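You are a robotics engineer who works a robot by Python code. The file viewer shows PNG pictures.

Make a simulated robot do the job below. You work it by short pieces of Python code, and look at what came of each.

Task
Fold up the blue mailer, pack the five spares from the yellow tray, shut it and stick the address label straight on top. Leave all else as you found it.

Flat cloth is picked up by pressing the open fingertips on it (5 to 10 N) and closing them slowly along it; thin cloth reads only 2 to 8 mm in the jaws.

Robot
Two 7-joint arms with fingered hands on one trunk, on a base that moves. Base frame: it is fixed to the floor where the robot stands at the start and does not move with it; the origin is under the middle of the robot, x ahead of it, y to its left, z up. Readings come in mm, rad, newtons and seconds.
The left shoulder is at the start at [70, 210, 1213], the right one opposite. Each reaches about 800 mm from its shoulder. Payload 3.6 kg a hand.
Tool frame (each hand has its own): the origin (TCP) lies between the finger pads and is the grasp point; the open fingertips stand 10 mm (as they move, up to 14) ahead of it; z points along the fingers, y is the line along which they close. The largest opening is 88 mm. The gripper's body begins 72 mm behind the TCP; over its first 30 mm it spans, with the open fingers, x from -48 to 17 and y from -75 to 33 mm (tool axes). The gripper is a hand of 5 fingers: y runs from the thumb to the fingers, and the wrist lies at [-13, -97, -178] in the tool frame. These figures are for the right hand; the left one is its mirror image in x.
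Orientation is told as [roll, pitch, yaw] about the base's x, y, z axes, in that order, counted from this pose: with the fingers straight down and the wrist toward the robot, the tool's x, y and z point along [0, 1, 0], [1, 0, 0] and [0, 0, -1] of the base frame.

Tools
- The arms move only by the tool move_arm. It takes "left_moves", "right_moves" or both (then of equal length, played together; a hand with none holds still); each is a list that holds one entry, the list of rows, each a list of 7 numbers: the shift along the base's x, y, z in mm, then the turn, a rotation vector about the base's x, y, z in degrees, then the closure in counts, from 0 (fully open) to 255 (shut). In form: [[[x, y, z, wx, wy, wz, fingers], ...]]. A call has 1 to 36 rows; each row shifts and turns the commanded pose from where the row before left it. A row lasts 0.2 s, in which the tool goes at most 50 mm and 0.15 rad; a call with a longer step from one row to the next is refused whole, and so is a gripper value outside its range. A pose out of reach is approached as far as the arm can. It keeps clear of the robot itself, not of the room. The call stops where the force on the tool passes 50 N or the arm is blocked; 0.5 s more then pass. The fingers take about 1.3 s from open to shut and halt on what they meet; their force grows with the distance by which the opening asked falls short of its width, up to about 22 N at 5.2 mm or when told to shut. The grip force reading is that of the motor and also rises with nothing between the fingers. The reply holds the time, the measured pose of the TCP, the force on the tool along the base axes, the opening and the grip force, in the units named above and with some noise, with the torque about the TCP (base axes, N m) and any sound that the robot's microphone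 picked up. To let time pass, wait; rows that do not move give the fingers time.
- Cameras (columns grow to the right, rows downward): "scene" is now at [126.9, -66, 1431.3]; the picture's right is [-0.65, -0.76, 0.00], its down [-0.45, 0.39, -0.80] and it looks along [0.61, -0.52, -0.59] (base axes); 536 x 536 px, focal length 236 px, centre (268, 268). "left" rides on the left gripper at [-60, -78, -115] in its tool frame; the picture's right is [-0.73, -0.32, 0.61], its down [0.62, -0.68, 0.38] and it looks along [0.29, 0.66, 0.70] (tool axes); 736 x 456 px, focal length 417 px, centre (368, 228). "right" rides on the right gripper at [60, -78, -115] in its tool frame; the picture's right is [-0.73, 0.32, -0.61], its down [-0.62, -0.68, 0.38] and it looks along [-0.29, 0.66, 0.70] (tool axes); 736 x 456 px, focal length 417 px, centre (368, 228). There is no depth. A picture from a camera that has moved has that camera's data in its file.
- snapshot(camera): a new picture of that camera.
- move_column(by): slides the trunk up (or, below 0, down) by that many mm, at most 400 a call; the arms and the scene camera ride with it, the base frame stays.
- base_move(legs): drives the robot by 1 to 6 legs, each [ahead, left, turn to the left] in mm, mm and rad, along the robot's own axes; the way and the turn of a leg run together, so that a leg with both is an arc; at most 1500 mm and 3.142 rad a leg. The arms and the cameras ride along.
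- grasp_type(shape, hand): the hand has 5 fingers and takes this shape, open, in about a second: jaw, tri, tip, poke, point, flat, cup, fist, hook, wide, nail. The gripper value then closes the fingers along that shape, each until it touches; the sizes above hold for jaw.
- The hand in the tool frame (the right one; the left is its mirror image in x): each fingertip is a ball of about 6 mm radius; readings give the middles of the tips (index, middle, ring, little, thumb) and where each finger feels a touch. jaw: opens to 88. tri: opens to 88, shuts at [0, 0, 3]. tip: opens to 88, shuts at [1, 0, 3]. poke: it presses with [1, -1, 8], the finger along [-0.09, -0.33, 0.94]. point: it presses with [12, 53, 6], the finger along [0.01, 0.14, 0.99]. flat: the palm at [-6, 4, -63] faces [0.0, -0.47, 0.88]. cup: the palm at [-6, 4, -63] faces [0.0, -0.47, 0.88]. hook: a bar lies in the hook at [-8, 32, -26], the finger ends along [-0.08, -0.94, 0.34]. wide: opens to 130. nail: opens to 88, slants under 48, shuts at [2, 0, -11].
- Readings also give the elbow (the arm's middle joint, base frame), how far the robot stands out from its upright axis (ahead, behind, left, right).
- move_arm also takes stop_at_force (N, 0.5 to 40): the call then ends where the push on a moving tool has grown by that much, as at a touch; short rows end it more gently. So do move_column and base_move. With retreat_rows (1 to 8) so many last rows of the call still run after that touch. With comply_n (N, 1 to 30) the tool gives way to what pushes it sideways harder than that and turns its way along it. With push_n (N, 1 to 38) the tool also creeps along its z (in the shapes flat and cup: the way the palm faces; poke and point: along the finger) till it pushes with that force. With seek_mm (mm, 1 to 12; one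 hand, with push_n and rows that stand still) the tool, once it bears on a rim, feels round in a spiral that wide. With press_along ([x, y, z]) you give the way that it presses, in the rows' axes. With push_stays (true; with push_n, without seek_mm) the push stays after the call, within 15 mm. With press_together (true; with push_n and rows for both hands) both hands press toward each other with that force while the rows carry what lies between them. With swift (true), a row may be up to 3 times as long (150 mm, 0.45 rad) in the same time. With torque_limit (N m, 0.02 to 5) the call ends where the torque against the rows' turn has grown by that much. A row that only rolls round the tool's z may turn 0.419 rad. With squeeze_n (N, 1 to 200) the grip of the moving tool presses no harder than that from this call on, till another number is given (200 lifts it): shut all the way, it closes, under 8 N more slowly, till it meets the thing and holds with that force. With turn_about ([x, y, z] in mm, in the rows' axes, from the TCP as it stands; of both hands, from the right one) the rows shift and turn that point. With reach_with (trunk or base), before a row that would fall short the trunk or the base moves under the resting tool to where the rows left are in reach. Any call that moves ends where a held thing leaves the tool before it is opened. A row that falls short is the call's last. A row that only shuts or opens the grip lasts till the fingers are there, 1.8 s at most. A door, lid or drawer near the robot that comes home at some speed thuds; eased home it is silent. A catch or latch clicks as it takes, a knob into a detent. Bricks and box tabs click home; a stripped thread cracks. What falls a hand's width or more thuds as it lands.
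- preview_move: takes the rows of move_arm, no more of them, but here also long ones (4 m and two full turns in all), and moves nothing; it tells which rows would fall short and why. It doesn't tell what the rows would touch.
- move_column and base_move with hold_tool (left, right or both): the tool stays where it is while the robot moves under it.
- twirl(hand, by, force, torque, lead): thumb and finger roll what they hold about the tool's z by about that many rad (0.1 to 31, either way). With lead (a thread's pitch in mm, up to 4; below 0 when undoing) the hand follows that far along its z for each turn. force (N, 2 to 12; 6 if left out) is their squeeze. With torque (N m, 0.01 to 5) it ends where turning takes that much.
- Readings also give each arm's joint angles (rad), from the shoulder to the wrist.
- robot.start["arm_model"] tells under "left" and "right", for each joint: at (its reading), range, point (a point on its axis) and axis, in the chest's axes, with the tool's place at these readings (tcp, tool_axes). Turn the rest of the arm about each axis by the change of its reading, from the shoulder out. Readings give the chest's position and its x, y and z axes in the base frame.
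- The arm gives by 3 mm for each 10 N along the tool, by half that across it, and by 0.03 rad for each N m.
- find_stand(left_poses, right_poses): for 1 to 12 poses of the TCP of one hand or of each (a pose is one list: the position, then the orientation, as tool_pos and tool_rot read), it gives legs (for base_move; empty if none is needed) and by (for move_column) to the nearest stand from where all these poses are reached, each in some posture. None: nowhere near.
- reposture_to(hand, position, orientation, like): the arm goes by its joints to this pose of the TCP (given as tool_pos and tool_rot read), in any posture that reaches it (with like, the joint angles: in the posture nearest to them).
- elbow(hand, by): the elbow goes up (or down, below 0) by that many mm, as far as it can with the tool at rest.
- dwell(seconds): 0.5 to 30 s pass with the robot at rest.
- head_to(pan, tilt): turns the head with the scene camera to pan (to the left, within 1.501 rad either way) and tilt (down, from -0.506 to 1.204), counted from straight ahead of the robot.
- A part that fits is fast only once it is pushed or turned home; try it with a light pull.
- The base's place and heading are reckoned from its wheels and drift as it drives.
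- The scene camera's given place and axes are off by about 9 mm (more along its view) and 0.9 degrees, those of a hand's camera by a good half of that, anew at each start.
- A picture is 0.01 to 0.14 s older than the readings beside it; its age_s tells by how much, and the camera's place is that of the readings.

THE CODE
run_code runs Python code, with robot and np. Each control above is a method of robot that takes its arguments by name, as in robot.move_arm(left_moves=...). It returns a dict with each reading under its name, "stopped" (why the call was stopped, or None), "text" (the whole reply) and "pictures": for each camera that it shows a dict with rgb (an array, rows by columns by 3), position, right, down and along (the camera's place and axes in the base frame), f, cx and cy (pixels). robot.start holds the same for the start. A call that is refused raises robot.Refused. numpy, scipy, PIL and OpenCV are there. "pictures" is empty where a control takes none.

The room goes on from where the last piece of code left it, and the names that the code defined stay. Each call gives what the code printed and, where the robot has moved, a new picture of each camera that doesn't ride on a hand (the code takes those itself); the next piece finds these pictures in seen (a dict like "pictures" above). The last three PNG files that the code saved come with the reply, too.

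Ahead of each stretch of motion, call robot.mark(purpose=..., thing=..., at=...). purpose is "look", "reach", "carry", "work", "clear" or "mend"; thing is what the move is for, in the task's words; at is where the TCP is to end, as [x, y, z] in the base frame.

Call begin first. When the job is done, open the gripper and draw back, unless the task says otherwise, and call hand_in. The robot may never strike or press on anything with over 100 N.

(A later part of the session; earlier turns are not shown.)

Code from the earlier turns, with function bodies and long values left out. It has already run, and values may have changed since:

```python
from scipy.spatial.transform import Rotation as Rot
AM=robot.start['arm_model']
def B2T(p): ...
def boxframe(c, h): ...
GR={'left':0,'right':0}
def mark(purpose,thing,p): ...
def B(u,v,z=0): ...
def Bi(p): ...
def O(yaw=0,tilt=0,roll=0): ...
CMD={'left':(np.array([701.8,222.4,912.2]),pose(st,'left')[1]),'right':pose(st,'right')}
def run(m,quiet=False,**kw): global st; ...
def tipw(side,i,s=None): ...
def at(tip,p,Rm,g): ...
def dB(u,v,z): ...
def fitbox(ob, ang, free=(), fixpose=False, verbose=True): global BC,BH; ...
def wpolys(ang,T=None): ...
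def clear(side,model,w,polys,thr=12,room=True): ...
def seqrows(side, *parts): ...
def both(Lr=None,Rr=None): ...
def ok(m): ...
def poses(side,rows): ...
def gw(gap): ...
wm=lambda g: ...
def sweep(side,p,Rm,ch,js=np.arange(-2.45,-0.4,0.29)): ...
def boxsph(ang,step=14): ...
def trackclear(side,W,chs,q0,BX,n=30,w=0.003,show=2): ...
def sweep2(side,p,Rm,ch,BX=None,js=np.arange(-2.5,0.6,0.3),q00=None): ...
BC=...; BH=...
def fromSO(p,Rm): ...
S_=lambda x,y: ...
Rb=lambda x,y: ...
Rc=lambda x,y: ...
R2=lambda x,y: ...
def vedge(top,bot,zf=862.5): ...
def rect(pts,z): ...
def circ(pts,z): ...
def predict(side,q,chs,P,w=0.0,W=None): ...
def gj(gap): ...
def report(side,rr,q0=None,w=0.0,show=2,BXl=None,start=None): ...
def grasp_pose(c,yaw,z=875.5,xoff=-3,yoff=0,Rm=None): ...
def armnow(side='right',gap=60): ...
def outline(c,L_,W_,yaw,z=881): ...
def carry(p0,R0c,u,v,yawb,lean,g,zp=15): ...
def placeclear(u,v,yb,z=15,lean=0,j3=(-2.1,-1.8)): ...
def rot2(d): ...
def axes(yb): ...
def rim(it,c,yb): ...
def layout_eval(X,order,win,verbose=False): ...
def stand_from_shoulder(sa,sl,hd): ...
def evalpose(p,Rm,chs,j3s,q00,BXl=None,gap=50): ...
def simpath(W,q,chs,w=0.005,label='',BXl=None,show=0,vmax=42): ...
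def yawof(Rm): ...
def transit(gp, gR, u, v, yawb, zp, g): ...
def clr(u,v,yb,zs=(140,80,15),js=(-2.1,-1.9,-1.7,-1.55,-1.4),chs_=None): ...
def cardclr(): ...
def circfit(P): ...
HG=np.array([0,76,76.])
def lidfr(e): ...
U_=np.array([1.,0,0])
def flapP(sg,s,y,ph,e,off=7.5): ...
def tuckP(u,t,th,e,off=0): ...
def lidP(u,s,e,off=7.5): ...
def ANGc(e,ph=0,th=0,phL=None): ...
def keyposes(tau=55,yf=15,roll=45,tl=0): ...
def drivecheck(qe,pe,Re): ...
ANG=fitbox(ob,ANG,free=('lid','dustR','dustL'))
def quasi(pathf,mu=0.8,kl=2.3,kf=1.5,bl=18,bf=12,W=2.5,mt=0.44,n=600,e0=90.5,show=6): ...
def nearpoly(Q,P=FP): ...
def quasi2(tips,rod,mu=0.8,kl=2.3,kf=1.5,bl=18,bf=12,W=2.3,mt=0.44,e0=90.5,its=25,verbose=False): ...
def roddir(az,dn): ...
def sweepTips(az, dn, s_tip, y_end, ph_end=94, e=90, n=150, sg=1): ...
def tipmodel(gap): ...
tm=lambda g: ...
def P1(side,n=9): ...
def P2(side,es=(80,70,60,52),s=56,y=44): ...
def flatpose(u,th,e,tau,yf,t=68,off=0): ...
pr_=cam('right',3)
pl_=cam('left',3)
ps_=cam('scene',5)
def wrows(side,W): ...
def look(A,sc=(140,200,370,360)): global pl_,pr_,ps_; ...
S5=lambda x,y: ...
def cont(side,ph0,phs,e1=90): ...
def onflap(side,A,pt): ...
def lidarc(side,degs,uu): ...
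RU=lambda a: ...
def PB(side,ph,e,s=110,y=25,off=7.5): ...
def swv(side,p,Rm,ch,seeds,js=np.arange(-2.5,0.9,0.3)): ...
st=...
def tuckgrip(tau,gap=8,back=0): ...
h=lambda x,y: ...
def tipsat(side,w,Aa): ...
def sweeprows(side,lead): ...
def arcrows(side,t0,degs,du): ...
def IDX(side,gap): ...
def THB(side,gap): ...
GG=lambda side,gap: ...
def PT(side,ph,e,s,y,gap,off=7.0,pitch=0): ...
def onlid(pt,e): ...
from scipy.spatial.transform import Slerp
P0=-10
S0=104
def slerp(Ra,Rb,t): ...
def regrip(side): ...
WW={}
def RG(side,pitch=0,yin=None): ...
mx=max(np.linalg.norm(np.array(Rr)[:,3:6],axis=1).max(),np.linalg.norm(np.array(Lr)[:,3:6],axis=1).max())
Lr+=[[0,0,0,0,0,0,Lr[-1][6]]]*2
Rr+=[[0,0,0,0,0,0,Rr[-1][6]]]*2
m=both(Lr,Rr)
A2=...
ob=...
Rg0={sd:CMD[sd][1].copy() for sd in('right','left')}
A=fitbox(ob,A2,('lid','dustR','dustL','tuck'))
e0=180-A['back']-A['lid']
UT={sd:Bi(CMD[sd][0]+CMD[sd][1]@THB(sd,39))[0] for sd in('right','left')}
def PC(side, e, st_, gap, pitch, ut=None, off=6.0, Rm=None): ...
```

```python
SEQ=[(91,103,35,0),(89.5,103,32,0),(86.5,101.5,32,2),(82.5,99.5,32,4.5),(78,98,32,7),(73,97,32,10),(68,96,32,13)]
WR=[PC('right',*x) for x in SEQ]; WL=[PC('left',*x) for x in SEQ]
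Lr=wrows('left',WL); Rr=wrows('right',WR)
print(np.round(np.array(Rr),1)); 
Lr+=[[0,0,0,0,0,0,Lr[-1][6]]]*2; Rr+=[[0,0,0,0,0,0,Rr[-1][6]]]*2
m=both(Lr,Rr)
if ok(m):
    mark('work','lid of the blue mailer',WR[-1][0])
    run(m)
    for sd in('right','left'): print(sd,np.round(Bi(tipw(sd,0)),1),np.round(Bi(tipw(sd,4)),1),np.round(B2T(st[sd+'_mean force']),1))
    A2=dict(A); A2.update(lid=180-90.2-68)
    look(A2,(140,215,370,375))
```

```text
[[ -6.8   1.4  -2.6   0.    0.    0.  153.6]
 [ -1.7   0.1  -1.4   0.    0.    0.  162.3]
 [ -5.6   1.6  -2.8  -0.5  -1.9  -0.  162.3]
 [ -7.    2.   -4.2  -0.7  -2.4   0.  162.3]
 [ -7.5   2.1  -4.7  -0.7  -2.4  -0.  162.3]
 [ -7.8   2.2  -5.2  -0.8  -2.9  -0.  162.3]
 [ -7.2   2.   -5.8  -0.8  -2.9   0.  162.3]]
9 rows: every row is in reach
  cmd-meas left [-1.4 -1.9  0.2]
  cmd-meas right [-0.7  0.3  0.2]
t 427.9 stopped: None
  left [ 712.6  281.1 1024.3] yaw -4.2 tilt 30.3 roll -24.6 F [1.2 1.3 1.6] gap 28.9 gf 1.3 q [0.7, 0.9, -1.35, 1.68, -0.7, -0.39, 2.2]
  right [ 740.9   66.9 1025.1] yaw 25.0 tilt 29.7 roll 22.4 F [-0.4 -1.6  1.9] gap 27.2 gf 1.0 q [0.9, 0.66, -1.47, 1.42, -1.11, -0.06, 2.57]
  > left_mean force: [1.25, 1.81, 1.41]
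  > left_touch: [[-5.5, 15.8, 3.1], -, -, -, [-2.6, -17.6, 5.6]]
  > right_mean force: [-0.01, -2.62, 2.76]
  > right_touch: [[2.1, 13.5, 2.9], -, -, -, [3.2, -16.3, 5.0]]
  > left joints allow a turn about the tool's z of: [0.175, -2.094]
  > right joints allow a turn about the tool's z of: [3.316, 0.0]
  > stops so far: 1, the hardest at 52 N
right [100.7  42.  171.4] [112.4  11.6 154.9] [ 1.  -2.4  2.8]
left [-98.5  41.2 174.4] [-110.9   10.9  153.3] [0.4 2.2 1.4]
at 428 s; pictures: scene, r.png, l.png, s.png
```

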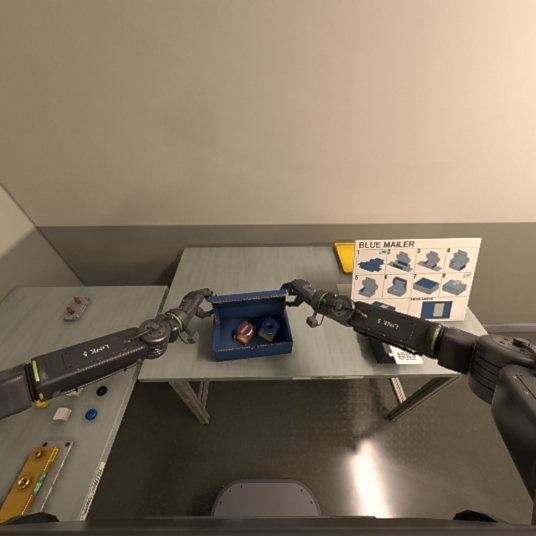

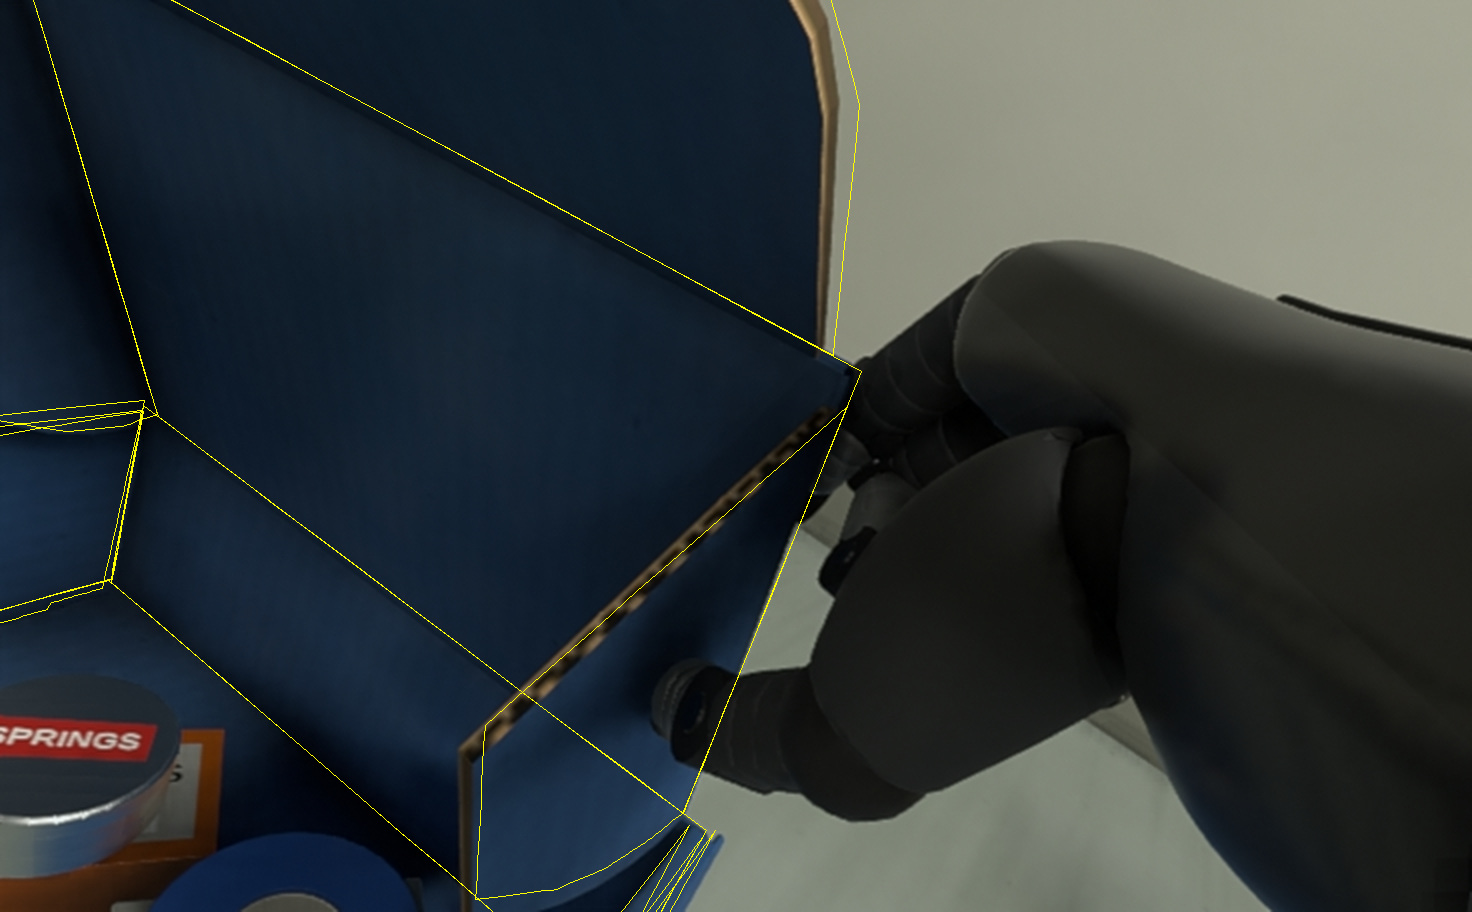

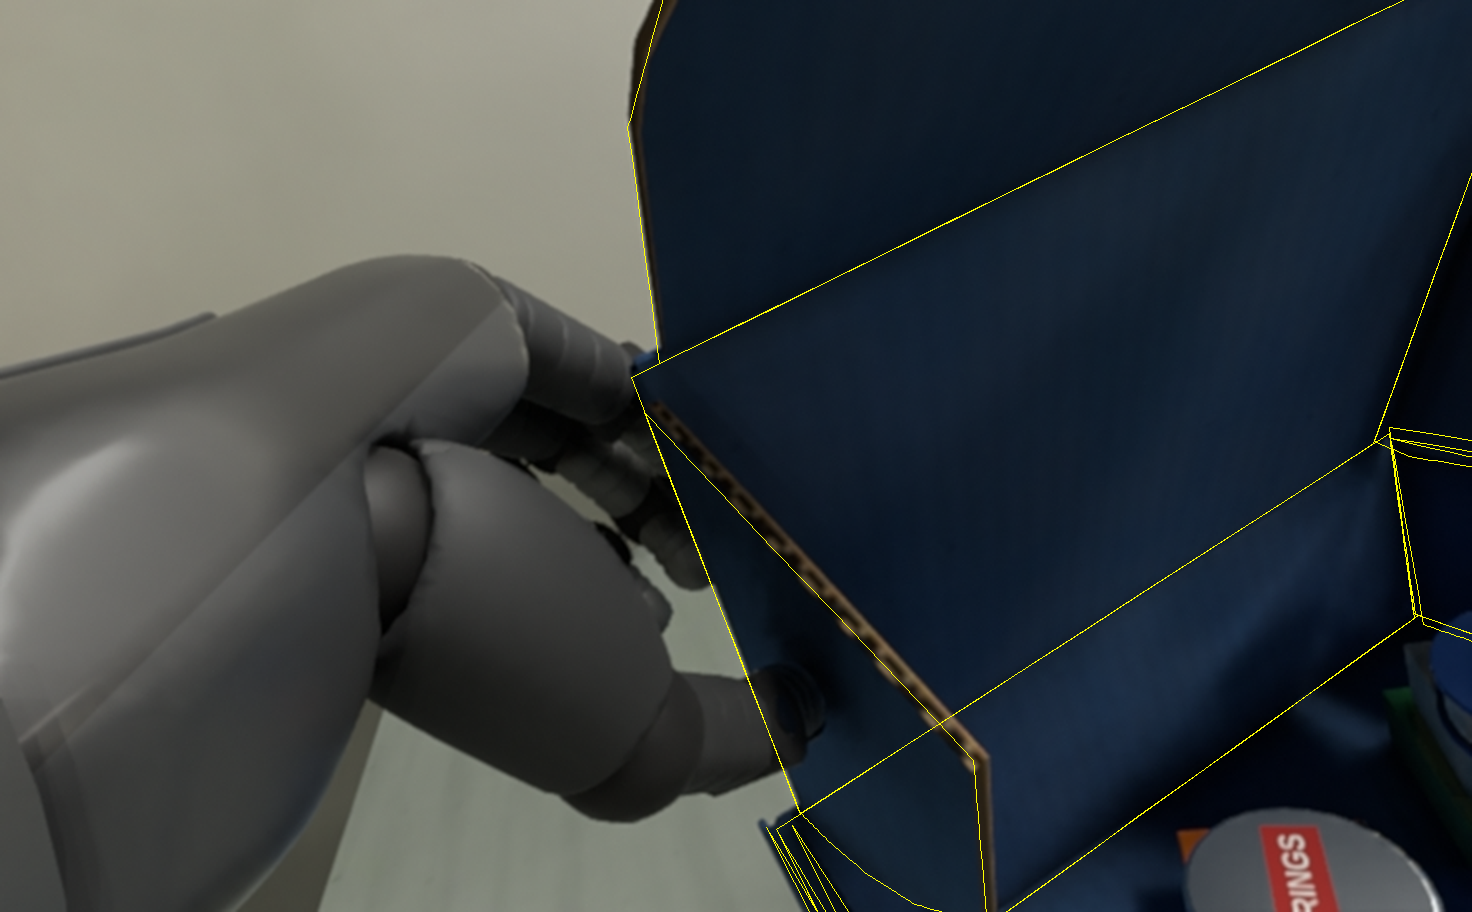

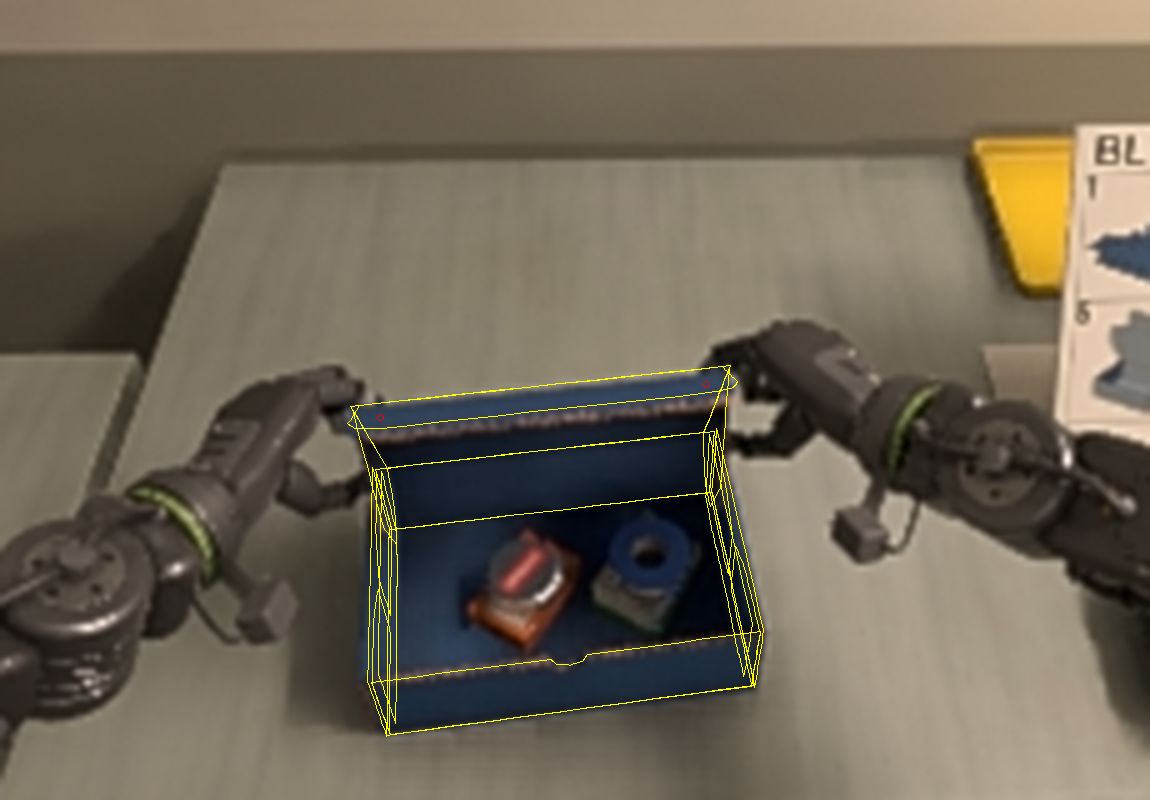

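```python
SEQ=[(63.5,96,32,16),(58,96.5,32,19.5),(52,97.5,32,23),(46,99,32,27),(41.5,100,32,29.5),(39.5,100.5,32,30.5)]
WR=[PC('right',*x) for x in SEQ]; WL=[PC('left',*x) for x in SEQ]
Lr=wrows('left',WL); Rr=wrows('right',WR)
Lr+=[[0,0,0,0,0,0,Lr[-1][6]]]*2; Rr+=[[0,0,0,0,0,0,Rr[-1][6]]]*2
m=both(Lr,Rr); report('right',Rr,show=3); report('left',Lr,show=3)
if ok(m):
    mark('work','lid of the blue mailer',WR[-1][0])
    run(m,stop_at_force=12)
    for sd in('right','left'): print(sd,np.round(Bi(tipw(sd,0)),1),np.round(Bi(tipw(sd,4)),1),np.round(B2T(st.get(sd+'_mean force',st[sd+'_contact_force'])),1))
    A2=dict(A); A2.update(lid=180-90.2-39)
    look(A2,(140,215,370,375))
```

```text
2 [ 718.   64. 1007.] [ 0.3  0.5 -0.7  1.4 -1.3  0.2  2.1] e0 m0.87 elb [ 335. -204. 1141.] card 194(12) lid-arm 109 hand 0(1) wall 429
5 [704.  62. 990.] [ 0.2  0.3 -0.4  1.4 -1.1  0.4  1.6] e0 m0.68 elb [ 295. -156. 1110.] card 195(12) lid-arm 90 hand 5(3) wall 445
7 [704.  62. 990.] [ 0.2  0.3 -0.4  1.4 -1.1  0.4  1.6] e0 m0.68 elb [ 295. -156. 1110.] card 195(12) lid-arm 90 hand 5(3) wall 445
min card, box-arm, box-hand, wall [189.  90.  -2. 412.]
2 [ 689.  276. 1006.] [ 0.4  0.8 -1.2  1.6 -1.2 -0.5  2.5] e0 m0.55 elb [ 330.  548. 1201.] card 451(13) lid-arm 102 hand -1(0) wall 470
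5 [675. 274. 989.] [ 0.4  0.8 -1.2  1.6 -1.6 -0.6  2.7] e0 m0.34 elb [ 320.  538. 1186.] card 451(13) lid-arm 84 hand 7(3) wall 484
7 [675. 274. 989.] [ 0.4  0.8 -1.2  1.6 -1.6 -0.6  2.7] e0 m0.34 elb [ 320.  538. 1186.] card 451(13) lid-arm 84 hand 7(3) wall 484
min card, box-arm, box-hand, wall [452.  84.  -1. 454.]
8 rows: every row is in reach
  cmd-meas left [-13.4  -2.5 -14.3]
  cmd-meas right [-13.5  -3.  -16.7]
t 430.0 stopped: stopped in row 5 (right hand): the held thing left the tool; the commanded pose is now the measured one
  left [ 688.7  276.9 1003.2] yaw -6.3 tilt 41.5 roll -21.3 F [-1.   2.   1.6] gap 29.5 gf 0.2 q [0.42, 0.83, -1.14, 1.64, -1.31, -0.46, 2.49]
  right [ 717.7   65.4 1007.1] yaw 27.9 tilt 40.1 roll 18.0 F [ 0.5 -2.2  0.8] gap 34.4 gf 0.0 q [0.32, 0.45, -0.66, 1.42, -1.24, 0.24, 2.0]
  > left_touch: [[-5.5, 15.9, 3.6], -, -, -, [-2.2, -20.1, 6.3]]
  > right_touch: [-, -, -, -, [4.0, -22.2, 3.8]]
  > left joints allow a turn about the tool's z of: [2.094, -1.745]
  > right joints allow a turn about the tool's z of: [0.0, -4.712]
  > stops so far: 1, the hardest at 52 N
  > stopped in row 5 (right hand): the held thing left the tool; the commanded pose is now the measured one
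right [ 98.5  20.2 159.1] [112.4 -12.6 129.8] [ 0.5 -2.2  0.8]
left [-97.2  16.7 155.1] [-111.8  -11.4  127.9] [-1.   2.   1.6]
at 430 s; pictures: scene, r.png, l.png, s.png
```

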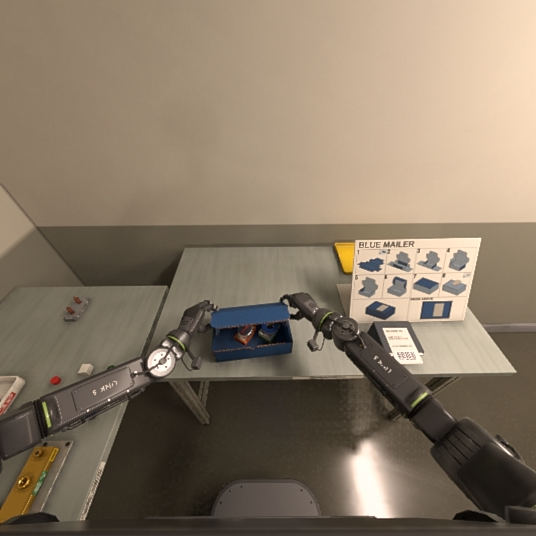

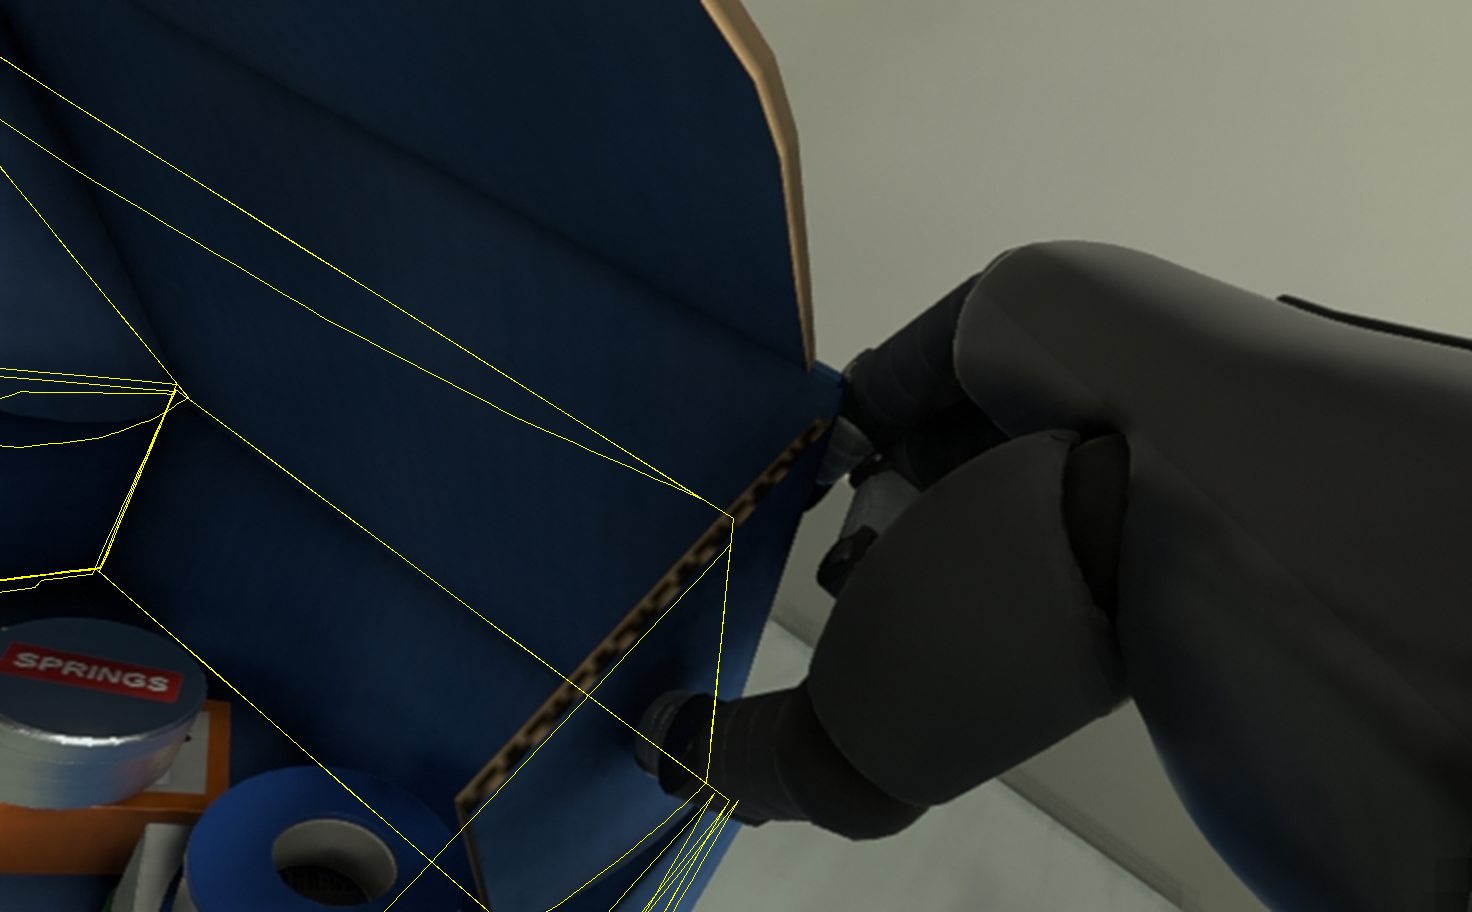

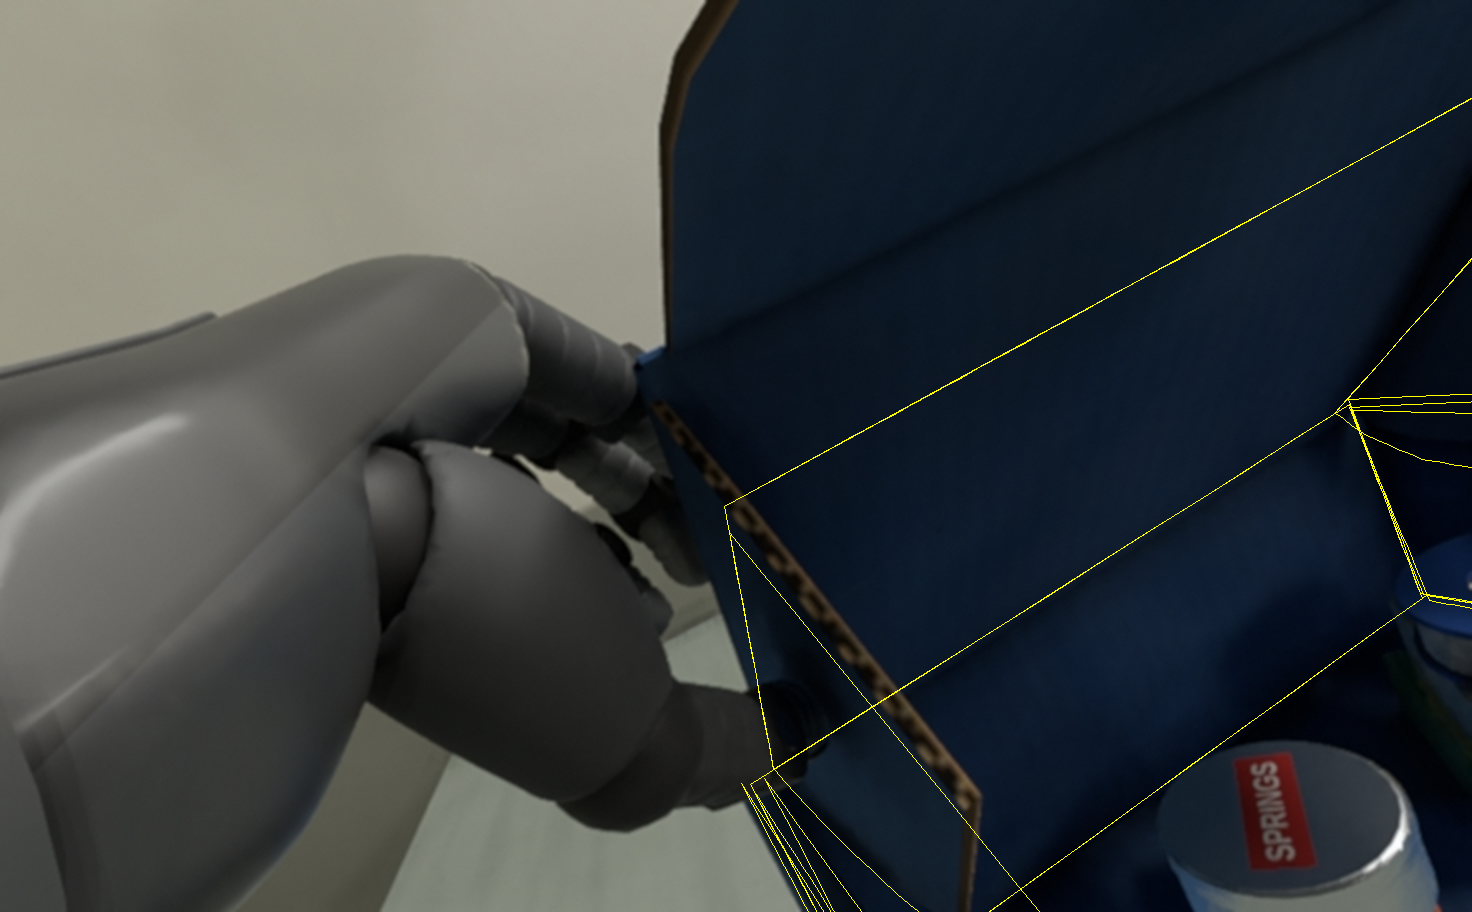

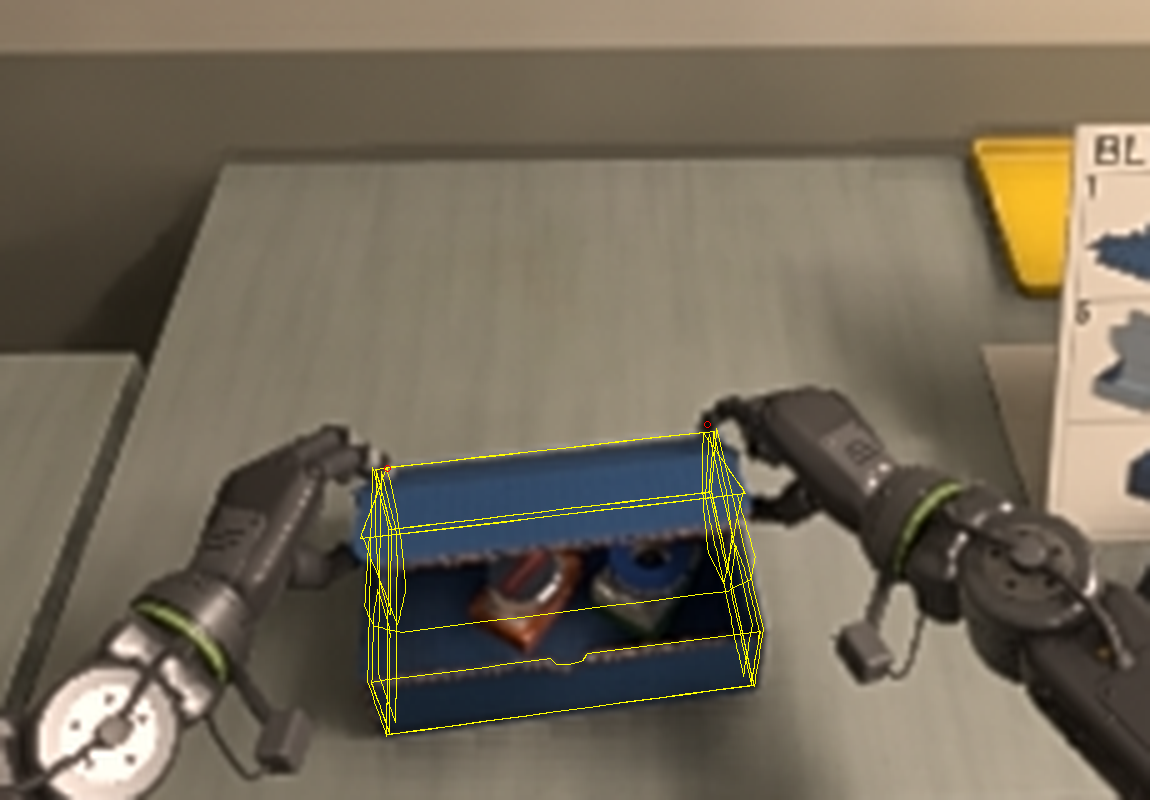

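```python
A2=dict(A); A2.update(lid=39)
ob=[(pr_,('dustR',5),h(462,801)),(pr_,('tuck',2),h(788,150)),(pr_,('lid',2),h(841,385)),
    (pl_,('lid',3),h(640,368)),(pl_,('dustL',5),h(973,800)),(pl_,('tuck',7),h(667,135)),
    (ps_,('front',0),S5(386,737)),(ps_,('front',1),S5(753,686)),(ps_,('front',5),S5(566,664))]
A=fitbox(ob,A2,('lid','dustR','dustL','tuck')); ANG.update(A)
e1=180-A['back']-A['lid']
for sd in('right','left'): print(sd,'idx',np.round(onlid(Bi(tipw(sd,0)),e1),1),'th',np.round(onflap(sd,A,Bi(tipw(sd,4))),1))
EG=39; TK=31
SEQ=[(48.5,98.5,32,25),(44.5,99.5,32,27.5),(41,100,32,29.5),(EG,100.5,32,30.5)]
WR=[PC('right',*x) for x in SEQ]; WL=[PC('left',*x) for x in SEQ]
RL2=O(-45,45); RT2=O(22,55)
def idxw(side,w,gap): return w[0]+w[1]@IDX(side,gap)
iL=idxw('left',WL[-1],32); iR=idxw('right',WR[-1],32); print(onlid(Bi(iL),EG),onlid(Bi(iR),EG))
for t,g in((0.2,37),(0.5,43),(0.8,48),(1,50)): WL.append(at(IDX('left',g),iL,slerp(WL[3][1],RL2,t),gw(g)))
Rq=O(42,47)
for t,g,o in((0.2,37,0),(0.5,43,2),(0.8,50,8)): WR.append(at(IDX('right',g),iR+dB(0.5*o,0.64*o,0.77*o),slerp(WR[3][1],Rq,t),gj(g)))
Lr=wrows('left',WL); Rr=wrows('right',WR)
PK=lambda u,t,th,e,off,Rm,g=70: at(IDX('right',g),B(*tuckP(u,t,th,e,off)),Rm,gj(g))
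keep=CMD['right']; gk=GR['right']; CMD['right']=WR[-1][:2]; GR['right']=WR[-1][2]
Rr+=seqrows('right',([PK(118,0,TK,EG,28,O(40,50),62),PK(100,50,TK,EG,27,O(33,54)),PK(10,56,TK,EG,25,O(25,55)),PK(-45,50,TK,EG,15,RT2)],dict(vmax=30)))
CMD['right']=keep; GR['right']=gk
m=both(Lr,Rr); ok(m)
Aa=ANGc(EG,90,TK)
print('R'); pol=wpolys(Aa)
for i,w in enumerate(poses('right',Rr)):
    if i>=3: print(i,np.round(Bi(w[0])),clear('right',tm(w[2]),w,pol,10)[:5])
print('L')
for i,w in enumerate(poses('left',Lr)):
    if i>=3: print(i,np.round(Bi(w[0])),clear('left',wm(w[2]),w,pol,10)[:6])
report('right',Rr,show=4); report('left',Lr,show=4)
print(np.round(np.linalg.norm(np.array(Lr)[:,3:6],axis=1),1),np.round(np.linalg.norm(np.array(Rr)[:,3:6],axis=1),1)); print(np.round(np.array(Rr[:2]),1),np.round(np.array(Lr[:2]),1))
```

```text
BC [698.1 169.7 860. ] BH 7.7 {'front': 89.0, 'back': 90.2, 'earBR': 90, 'earFR': 90, 'outR': 90, 'inR': 180, 'lid': 39.7, 'earBL': 90, 'earFL': 90, 'outL': 90, 'inL': 180, 'dustR': 98.3, 'dustL': 97.4, 'tuck': 29.3} res [ 0.4 -0.3  0.5 -3.4  0.5  0.6 -2.   2.2  0.2  0.2  0.7  2.8  1.7  1.2 -0.2  1.7  1.9  2.4]
right idx [98.4 97.5 12.9] th [96.1 30.3  7.1]
left idx [-97.3  96.4   8. ] th [93.5 30.4  6.4]
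[-96.6 100.6   6. ] [100.9  98.6   6. ]
18 rows: every row is in reach
R
3 [107. -12. 130.] [(-3, 'th', 'dustR'), (1, 'tip1', 'lid'), (6, 'c2b', 'dustR'), (6, 'c2b', 'lid'), (6, 'tip1', 'dustR')]
4 [109. -13. 128.] [(0, 'th', 'dustR'), (1, 'tip1', 'lid'), (6, 'tip1', 'dustR'), (7, 'c2b', 'dustR'), (7, 'c2b', 'lid')]
5 [112. -12. 127.] [(3, 'tip1', 'lid'), (6, 'th', 'dustR'), (6, 'tip1', 'dustR'), (9, 'dip1', 'lid'), (10, 'c2b', 'dustR')]
6 [118.  -9. 129.] [(9, 'tip1', 'lid')]
7 [126. -19. 144.] []
8 [134. -38. 165.] []
9 [133. -60. 171.] []
10 [123. -91. 172.] []
11 [ 111. -108.  172.] []
12 [  88. -113.  172.] []
13 [  57. -115.  172.] []
14 [  25. -114.  171.] []
15 [  -2. -113.  168.] []
16 [ -24. -111.  163.] [(7, 'c2b', 'tuck'), (10, 'c3b', 'tuck')]
17 [ -36. -110.  160.] [(5, 'c2b', 'tuck'), (7, 'c3b', 'tuck')]
L
3 [-107.  -13.  128.] [(-6, 'th', 'dustL'), (0, 'tip1', 'lid'), (1, 'tip2', 'dustL'), (1, 'tip2', 'lid'), (4, 'thIP', 'dustL'), (7, 'dip1', 'dustL')]
4 [-109.  -13.  126.] [(-2, 'th', 'dustL'), (0, 'tip1', 'lid'), (2, 'tip2', 'dustL'), (2, 'tip2', 'lid'), (6, 'dip1', 'lid'), (7, 'dip1', 'dustL')]
5 [-112.  -13.  125.] [(0, 'tip1', 'lid'), (4, 'tip2', 'dustL'), (4, 'tip2', 'lid'), (5, 'th', 'dustL'), (7, 'dip1', 'lid'), (7, 'tip1', 'dustL')]
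6 [-116.  -13.  124.] [(0, 'tip1', 'lid'), (5, 'tip2', 'dustL'), (5, 'tip2', 'lid'), (7, 'dip1', 'lid'), (7, 'tip1', 'dustL'), (8, 'dip1', 'dustL')]
7 [-118.  -12.  124.] [(0, 'tip1', 'lid'), (6, 'tip2', 'dustL'), (6, 'tip2', 'lid'), (7, 'dip1', 'lid'), (7, 'tip1', 'dustL'), (8, 'dip1', 'dustL')]
3 [701.  62. 990.] [ 0.2  0.3 -0.4  1.4 -1.1  0.4  1.6] e0 m0.69 elb [ 292. -158. 1110.] card 197(12) lid-arm 75 hand -2(2) wall 449
7 [ 696.   42. 1004.] [ 0.2  0.4 -0.4  1.4 -1.1  0.6  1.5] e0 m0.75 elb [ 297. -178. 1117.] card 186(12) lid-arm 94 hand -1(0) wall 448
11 [ 606.   46. 1032.] [-0.2  0.3 -0.2  1.8 -1.1  0.4  1.3] e0 m0.71 elb [ 182. -171. 1107.] card 272(22) lid-arm 136 hand 4(3) wall 540
15 [ 586.  157. 1028.] [-0.3 -0.  -0.4  1.8 -1.2  0.2  1.1] e0 m0.36 elb [ 151.  -59. 1101.] card 367(22) lid-arm 118 hand 0(9) wall 561
17 [ 584.  191. 1020.] [-0.3 -0.2 -0.3  1.7 -1.2  0.3  0.9] e0 m0.19 elb [ 145.   -9. 1110.] card 393(22) lid-arm 118 hand 4(7) wall 563
min card, box-arm, box-hand, wall [178.  64.  -4. 438.]
3 [671. 274. 988.] [ 0.4  0.8 -1.2  1.6 -1.6 -0.6  2.6] e0 m0.35 elb [ 316.  538. 1183.] card 451(13) lid-arm 76 hand 0(12) wall 488
7 [670. 285. 984.] [ 0.6  0.9 -1.4  1.5 -2.  -0.5  2.9] e0 m0.09 elb [ 342.  558. 1219.] card 454(13) lid-arm 88 hand 0(2) wall 482
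min card, box-arm, box-hand, wall [452.  63.  -2. 478.]
[0.6 2.5 2.  1.  4.1 6.2 6.2 4.1] [1.1 2.5 2.  1.  2.8 4.1 4.1 0.8 1.5 1.8 4.  3.6 2.4 2.4 2.4 1.6 1.2 0.6]
[[ -7.2   0.6  -4.2  -0.1  -1.1  -0.4 162.3]
 [ -4.6   1.3  -5.2  -0.7  -2.4   0.  162.3]] [[ -7.5   1.2  -1.6  -0.4  -0.4  -0.  192.2]
 [ -4.5   1.3  -5.3  -0.7  -2.4  -0.  192.2]]
at 430 s; pictures: scene
```

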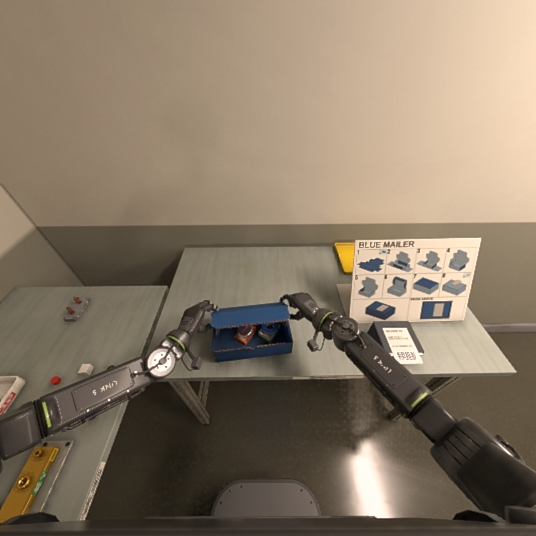

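```python
RT2=O(33,53)
Rr=wrows('right',WR)
keep=CMD['right']; gk=GR['right']; CMD['right']=WR[-1][:2]; GR['right']=WR[-1][2]
Rr+=seqrows('right',([PK(118,0,TK,EG,28,O(40,50),62),PK(100,52,TK,EG,27,O(36,53),74),PK(10,58,TK,EG,25,RT2,76),PK(-42,56,TK,EG,15,RT2,76)],dict(vmax=30)))
CMD['right']=keep; GR['right']=gk
FOLD=[(30,56,39,76),(50,54,39,74),(70,52,39,70),(90,50,38,66),(110,48,35,62),(110,48,23.5,60)]
W2=[PK(-42,t,th,e,7,RT2,g) for th,t,e,g in FOLD]
CMD['right']=poses('right',Rr)[-1][:2]; R2=wrows('right',W2); CMD['right']=keep
for w,(th,t,e,g) in zip(W2,FOLD): print(th,e,np.round(Bi(idxw('right',w,g))),np.round(Bi(w[0]+w[1]@THB('right',g))),clear('right',tm(w[2]),w,wpolys(ANGc(e,90,th)),12)[:6])
print(robot.preview_move(right_moves=[Rr+R2])['text'][:300]); report('right',Rr+R2,show=3)
PG=lambda e,s=100.6,u=-96.6,off=6,Rm=None,g=50: at(IDX('left',g),B(*lidP(u,s,e,off)),RL2 if Rm is None else Rm,gw(g))
W3=[PG(e) for e in (35,23.5,12,0)]
CMD['left'],keep=WL[-1][:2],CMD['left']; L3=wrows('left',W3); CMD['left']=keep
for w,e in zip(W3,(35,23.5,12,0)): print(e,clear('left',wm(w[2]),w,wpolys(ANGc(e,90,100)),12)[:8])
print(robot.preview_move(left_moves=[Lr+L3])['text'][:400]); report('left',Lr+L3,show=1)
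print(AM['left']['range'])
```

```text
30 39 [-42. -93. 185.] [ -14. -138.  115.] [(2, 'tip1', 'tuck'), (8, 'c3b', 'tuck'), (10, 'c2b', 'tuck'), (11, 'c2', 'tuck'), (11, 'c3', 'tuck'), (12, 'dip1', 'tuck')]
50 39 [-42. -93. 166.] [ -14. -137.   97.] [(2, 'tip1', 'tuck'), (8, 'c3b', 'tuck'), (9, 'c2b', 'tuck')]
70 39 [-42. -87. 148.] [ -16. -128.   83.] [(2, 'tip1', 'tuck'), (11, 'c2b', 'tuck'), (11, 'c3b', 'tuck')]
90 38 [-42. -77. 132.] [ -17. -116.   70.] [(1, 'tip1', 'tuck')]
110 35 [-42. -64. 116.] [ -18. -102.   57.] [(1, 'tip1', 'tuck')]
110 23.5 [-42. -70.  88.] [ -19. -106.   30.] [(0, 'tip1', 'tuck'), (9, 'tip1', 'front'), (11, 'c2b', 'front'), (11, 'dip1', 'tuck')]
every row is in reach
right fingertips at the last pose, as now bent (base frame): [[645.0, -64.0, 937.0], [600.0, -85.0, 943.0], [598.0, -100.0, 945.0], [596.0, -111.0, 947.0], [618.0, -73.0, 901.0]]
2 [703.  62. 992.] [ 0.2  0.3 -0.4  1.4 -1.1  0.4  1.6] e0 m0.71 elb [ 296. -164. 1113.] card 197(12) lid-arm 72 hand -1(2) wall 447
5 [701.  57. 987.] [ 0.2  0.3 -0.4  1.3 -1.1  0.5  1.5] e0 m0.69 elb [ 300. -160. 1112.] card 186(12) lid-arm 82 hand -2(2) wall 445
8 [ 679.   33. 1025.] [ 0.1  0.4 -0.4  1.5 -1.1  0.5  1.5] e0 m0.82 elb [ 277. -196. 1119.] card 205(12) lid-arm 107 hand -1(0) wall 465
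11 [ 605.   41. 1031.] [-0.2  0.4 -0.3  1.8 -1.1  0.5  1.4] e0 m0.73 elb [ 192. -186. 1112.] card 271(22) lid-arm 139 hand 5(3) wall 539
14 [ 587.  121. 1030.] [-0.2  0.3 -0.4  1.8 -1.3  0.2  1.4] e0 m0.66 elb [ 185. -148. 1101.] card 331(12) lid-arm 111 hand -3(9) wall 557
17 [ 580.  181. 1019.] [-0.2  0.1 -0.5  1.7 -1.3  0.2  1.3] e0 m0.51 elb [ 184. -101. 1094.] card 367(12) lid-arm 108 hand 3(10) wall 564
20 [586. 183. 978.] [-0.2 -0.1 -0.3  1.6 -1.2  0.4  1. ] e0 m0.35 elb [ 181.  -56. 1095.] card 349(12) lid-arm 114 hand 24(11) wall 559
23 [606. 187. 921.] [-0.1 -0.2 -0.2  1.2 -1.1  0.6  0.8] e0 m0.22 elb [ 218.  -22. 1097.] card 321(12) lid-arm 85 hand 8(0) wall 542
min card, box-arm, box-hand, wall [178.  64.  -5. 438.]
35 [(0, 'tip1', 'lid'), (5, 'tip2', 'lid'), (6, 'tip2', 'dustL'), (7, 'tip1', 'dustL'), (8, 'dip1', 'lid'), (9, 'dip1', 'dustL')]
23.5 [(0, 'tip1', 'lid'), (4, 'tip2', 'dustL'), (4, 'tip2', 'lid'), (7, 'th', 'outL'), (7, 'tip1', 'dustL'), (10, 'dip1', 'lid'), (10, 'th', 'earFL'), (11, 'dip1', 'dustL')]
12 [(0, 'tip1', 'lid'), (2, 'tip2', 'dustL'), (2, 'tip2', 'lid'), (7, 'th', 'outL'), (7, 'tip1', 'dustL'), (9, 'th', 'earFL'), (9, 'tip3', 'dustL'), (9, 'tip3', 'lid')]
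0 [(0, 'tip1', 'lid'), (0, 'tip2', 'dustL'), (0, 'tip2', 'lid'), (1, 'tip3', 'outL'), (2, 'tip2', 'inL'), (3, 'tip3', 'inL'), (6, 'tip3', 'dustL'), (6, 'tip3', 'lid')]
every row is in reach
left fingertips at the last pose, as now bent (base frame): [[708.0, -14.0, 934.0], [719.0, -6.0, 934.0], [728.0, 6.0, 933.0], [737.0, 17.0, 941.0], [699.0, 16.0, 907.0]]
0 [ 681.  275. 1002.] [ 0.4  0.8 -1.1  1.6 -1.3 -0.5  2.5] e0 m0.51 elb [ 321.  546. 1194.] card 451(13) lid-arm 62 hand -1(3) wall 478
1 [677. 274. 996.] [ 0.4  0.8 -1.1  1.6 -1.4 -0.5  2.6] e0 m0.43 elb [ 318.  543. 1189.] card 451(13) lid-arm 68 hand -1(1) wall 483
2 [673. 274. 991.] [ 0.4  0.8 -1.2  1.6 -1.5 -0.6  2.6] e0 m0.38 elb [ 316.  540. 1185.] card 451(13) lid-arm 73 hand -1(2) wall 486
3 [671. 274. 988.] [ 0.4  0.8 -1.2  1.6 -1.6 -0.6  2.6] e0 m0.35 elb [ 316.  538. 1183.] card 451(13) lid-arm 76 hand 0(12) wall 488
4 [670. 276. 986.] [ 0.4  0.8 -1.2  1.6 -1.6 -0.6  2.7] e0 m0.31 elb [ 319.  543. 1190.] card 452(13) lid-arm 79 hand 0(2) wall 487
5 [670. 279. 985.] [ 0.4  0.8 -1.2  1.5 -1.8 -0.5  2.8] e0 m0.24 elb [ 326.  549. 1200.] card 453(13) lid-arm 83 hand 1(2) wall 486
6 [670. 282. 984.] [ 0.5  0.9 -1.3  1.5 -1.9 -0.5  2.9] e0 m0.15 elb [ 335.  555. 1211.] card 454(13) lid-arm 87 hand 1(2) wall 484
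7 [670. 285. 984.] [ 0.6  0.9 -1.4  1.5 -2.  -0.5  2.9] e0 m0.09 elb [ 342.  558. 1219.] card 454(13) lid-arm 88 hand 0(2) wall 482
8 [666. 284. 978.] [ 0.5  0.9 -1.4  1.5 -2.  -0.5  2.9] e0 m0.09 elb [ 340.  557. 1216.] card 454(13) lid-arm 91 hand 0(2) wall 486
9 [655. 283. 961.] [ 0.5  0.9 -1.4  1.5 -2.  -0.5  2.9] e0 m0.09 elb [ 337.  552. 1209.] card 453(13) lid-arm 93 hand -1(0) wall 497
10 [648. 282. 943.] [ 0.5  0.8 -1.4  1.4 -2.  -0.6  2.9] e0 m0.07 elb [ 337.  545. 1201.] card 452(13) lid-arm 87 hand 0(0) wall 504
11 [644. 281. 922.] [ 0.5  0.8 -1.4  1.3 -2.1 -0.6  3. ] e0 m0.02 elb [ 340.  534. 1192.] card 450(13) lid-arm 80 hand 0(6) wall 508
min card, box-arm, box-hand, wall [450.  63.  -2. 478.]
[[-1.15192, 2.96706], [-0.40143, 2.56563], [-2.56563, 2.56563], [0.03491, 2.51327], [-2.86234, 2.86234], [-1.41372, 1.41372], [-3.00197, 3.00197]]
at 430 s; pictures: scene
```

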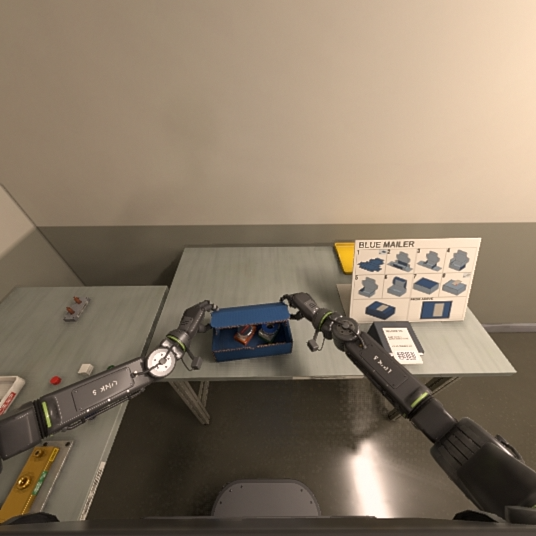

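```python
RL2=O(-40,48); WL=WL[:4]
for t,g in((0.2,38),(0.5,46),(0.8,54),(1,60)): WL.append(at(IDX('left',g),iL,slerp(WL[3][1],RL2,t),gw(g)))
Lr=wrows('left',WL)
PG=lambda e,s=100.6,u=-96.6,off=6,Rm=None,g=60: at(IDX('left',g),B(*lidP(u,s,e,off)),RL2 if Rm is None else Rm,gw(g))
for e in (39,23.5,0): w=PG(e); print(e,clear('left',wm(w[2]),w,wpolys(ANGc(e,90,100)),12)[:8])
report('left',Lr,show=4)
m=both(Lr,Rr)
if ok(m):
    mark('work','lid and tuck flap of the blue mailer',poses('right',Rr)[-1][0])
    run(m)
    for sd in('right','left'): print(sd,np.round(Bi(tipw(sd,0)),1),np.round(Bi(tipw(sd,4)),1))
    A2=ANGc(39,90,30)
    look(A2,(140,215,370,375))
```

```text
39 [(0, 'tip1', 'lid'), (5, 'dip1', 'lid'), (5, 'tip2', 'dustL'), (5, 'tip2', 'lid'), (6, 'dip1', 'dustL'), (7, 'tip1', 'dustL'), (11, 'dip2', 'dustL'), (11, 'dip2', 'lid')]
23.5 [(0, 'tip1', 'lid'), (3, 'tip2', 'dustL'), (3, 'tip2', 'lid'), (7, 'th', 'outL'), (7, 'tip1', 'dustL'), (9, 'dip1', 'lid'), (9, 'th', 'earFL'), (10, 'dip1', 'dustL')]
0 [(0, 'tip1', 'lid'), (0, 'tip2', 'dustL'), (0, 'tip2', 'lid'), (1, 'tip2', 'inL'), (1, 'tip3', 'outL'), (4, 'tip3', 'inL'), (6, 'tip2', 'outL'), (7, 'th', 'outL')]
3 [671. 274. 988.] [ 0.4  0.8 -1.2  1.6 -1.6 -0.6  2.6] e0 m0.35 elb [ 316.  538. 1183.] card 451(13) lid-arm 76 hand 0(12) wall 488
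7 [667. 284. 979.] [ 0.5  0.9 -1.3  1.5 -1.9 -0.5  2.8] e0 m0.24 elb [ 329.  551. 1203.] card 454(13) lid-arm 91 hand 0(2) wall 486
min card, box-arm, box-hand, wall [452.  63.  -2. 478.]
18 rows: every row is in reach
  cmd-meas left [-0.1 -0.3  1.1]
  cmd-meas right [-0.4 -1.1  0.1]
t 435.1 stopped: None
  left [666.9 284.7 977.7] yaw -32.1 tilt 47.9 roll -0.1 F [ 1.2 -0.5  1.3] gap 59.4 gf 0.1 q [0.46, 0.86, -1.29, 1.52, -1.86, -0.54, 2.77]
  right [ 579.9  182.2 1019.1] yaw 40.5 tilt 52.8 roll -0.0 F [0.5 0.2 0.9] gap 74.6 gf 0.1 q [-0.2, 0.11, -0.52, 1.75, -1.31, 0.18, 1.31]
  > left_touch: [[-7.1, 31.5, 3.5], -, -, -, -]
  > right_touch: [-, -, [-26.5, 17.7, -23.7], -, -]
  > left joints allow a turn about the tool's z of: [1.92, -2.269]
  > right joints allow a turn about the tool's z of: [0.524, -4.363]
  > stops so far: 1, the hardest at 52 N
right [-44.3 -91.1 192.6] [ -14.7 -137.3  121.8]
left [-97.1   1.6 142.6] [-132.7  -33.2   87.9]
at 435 s; pictures: scene, r.png, l.png, s.png
```

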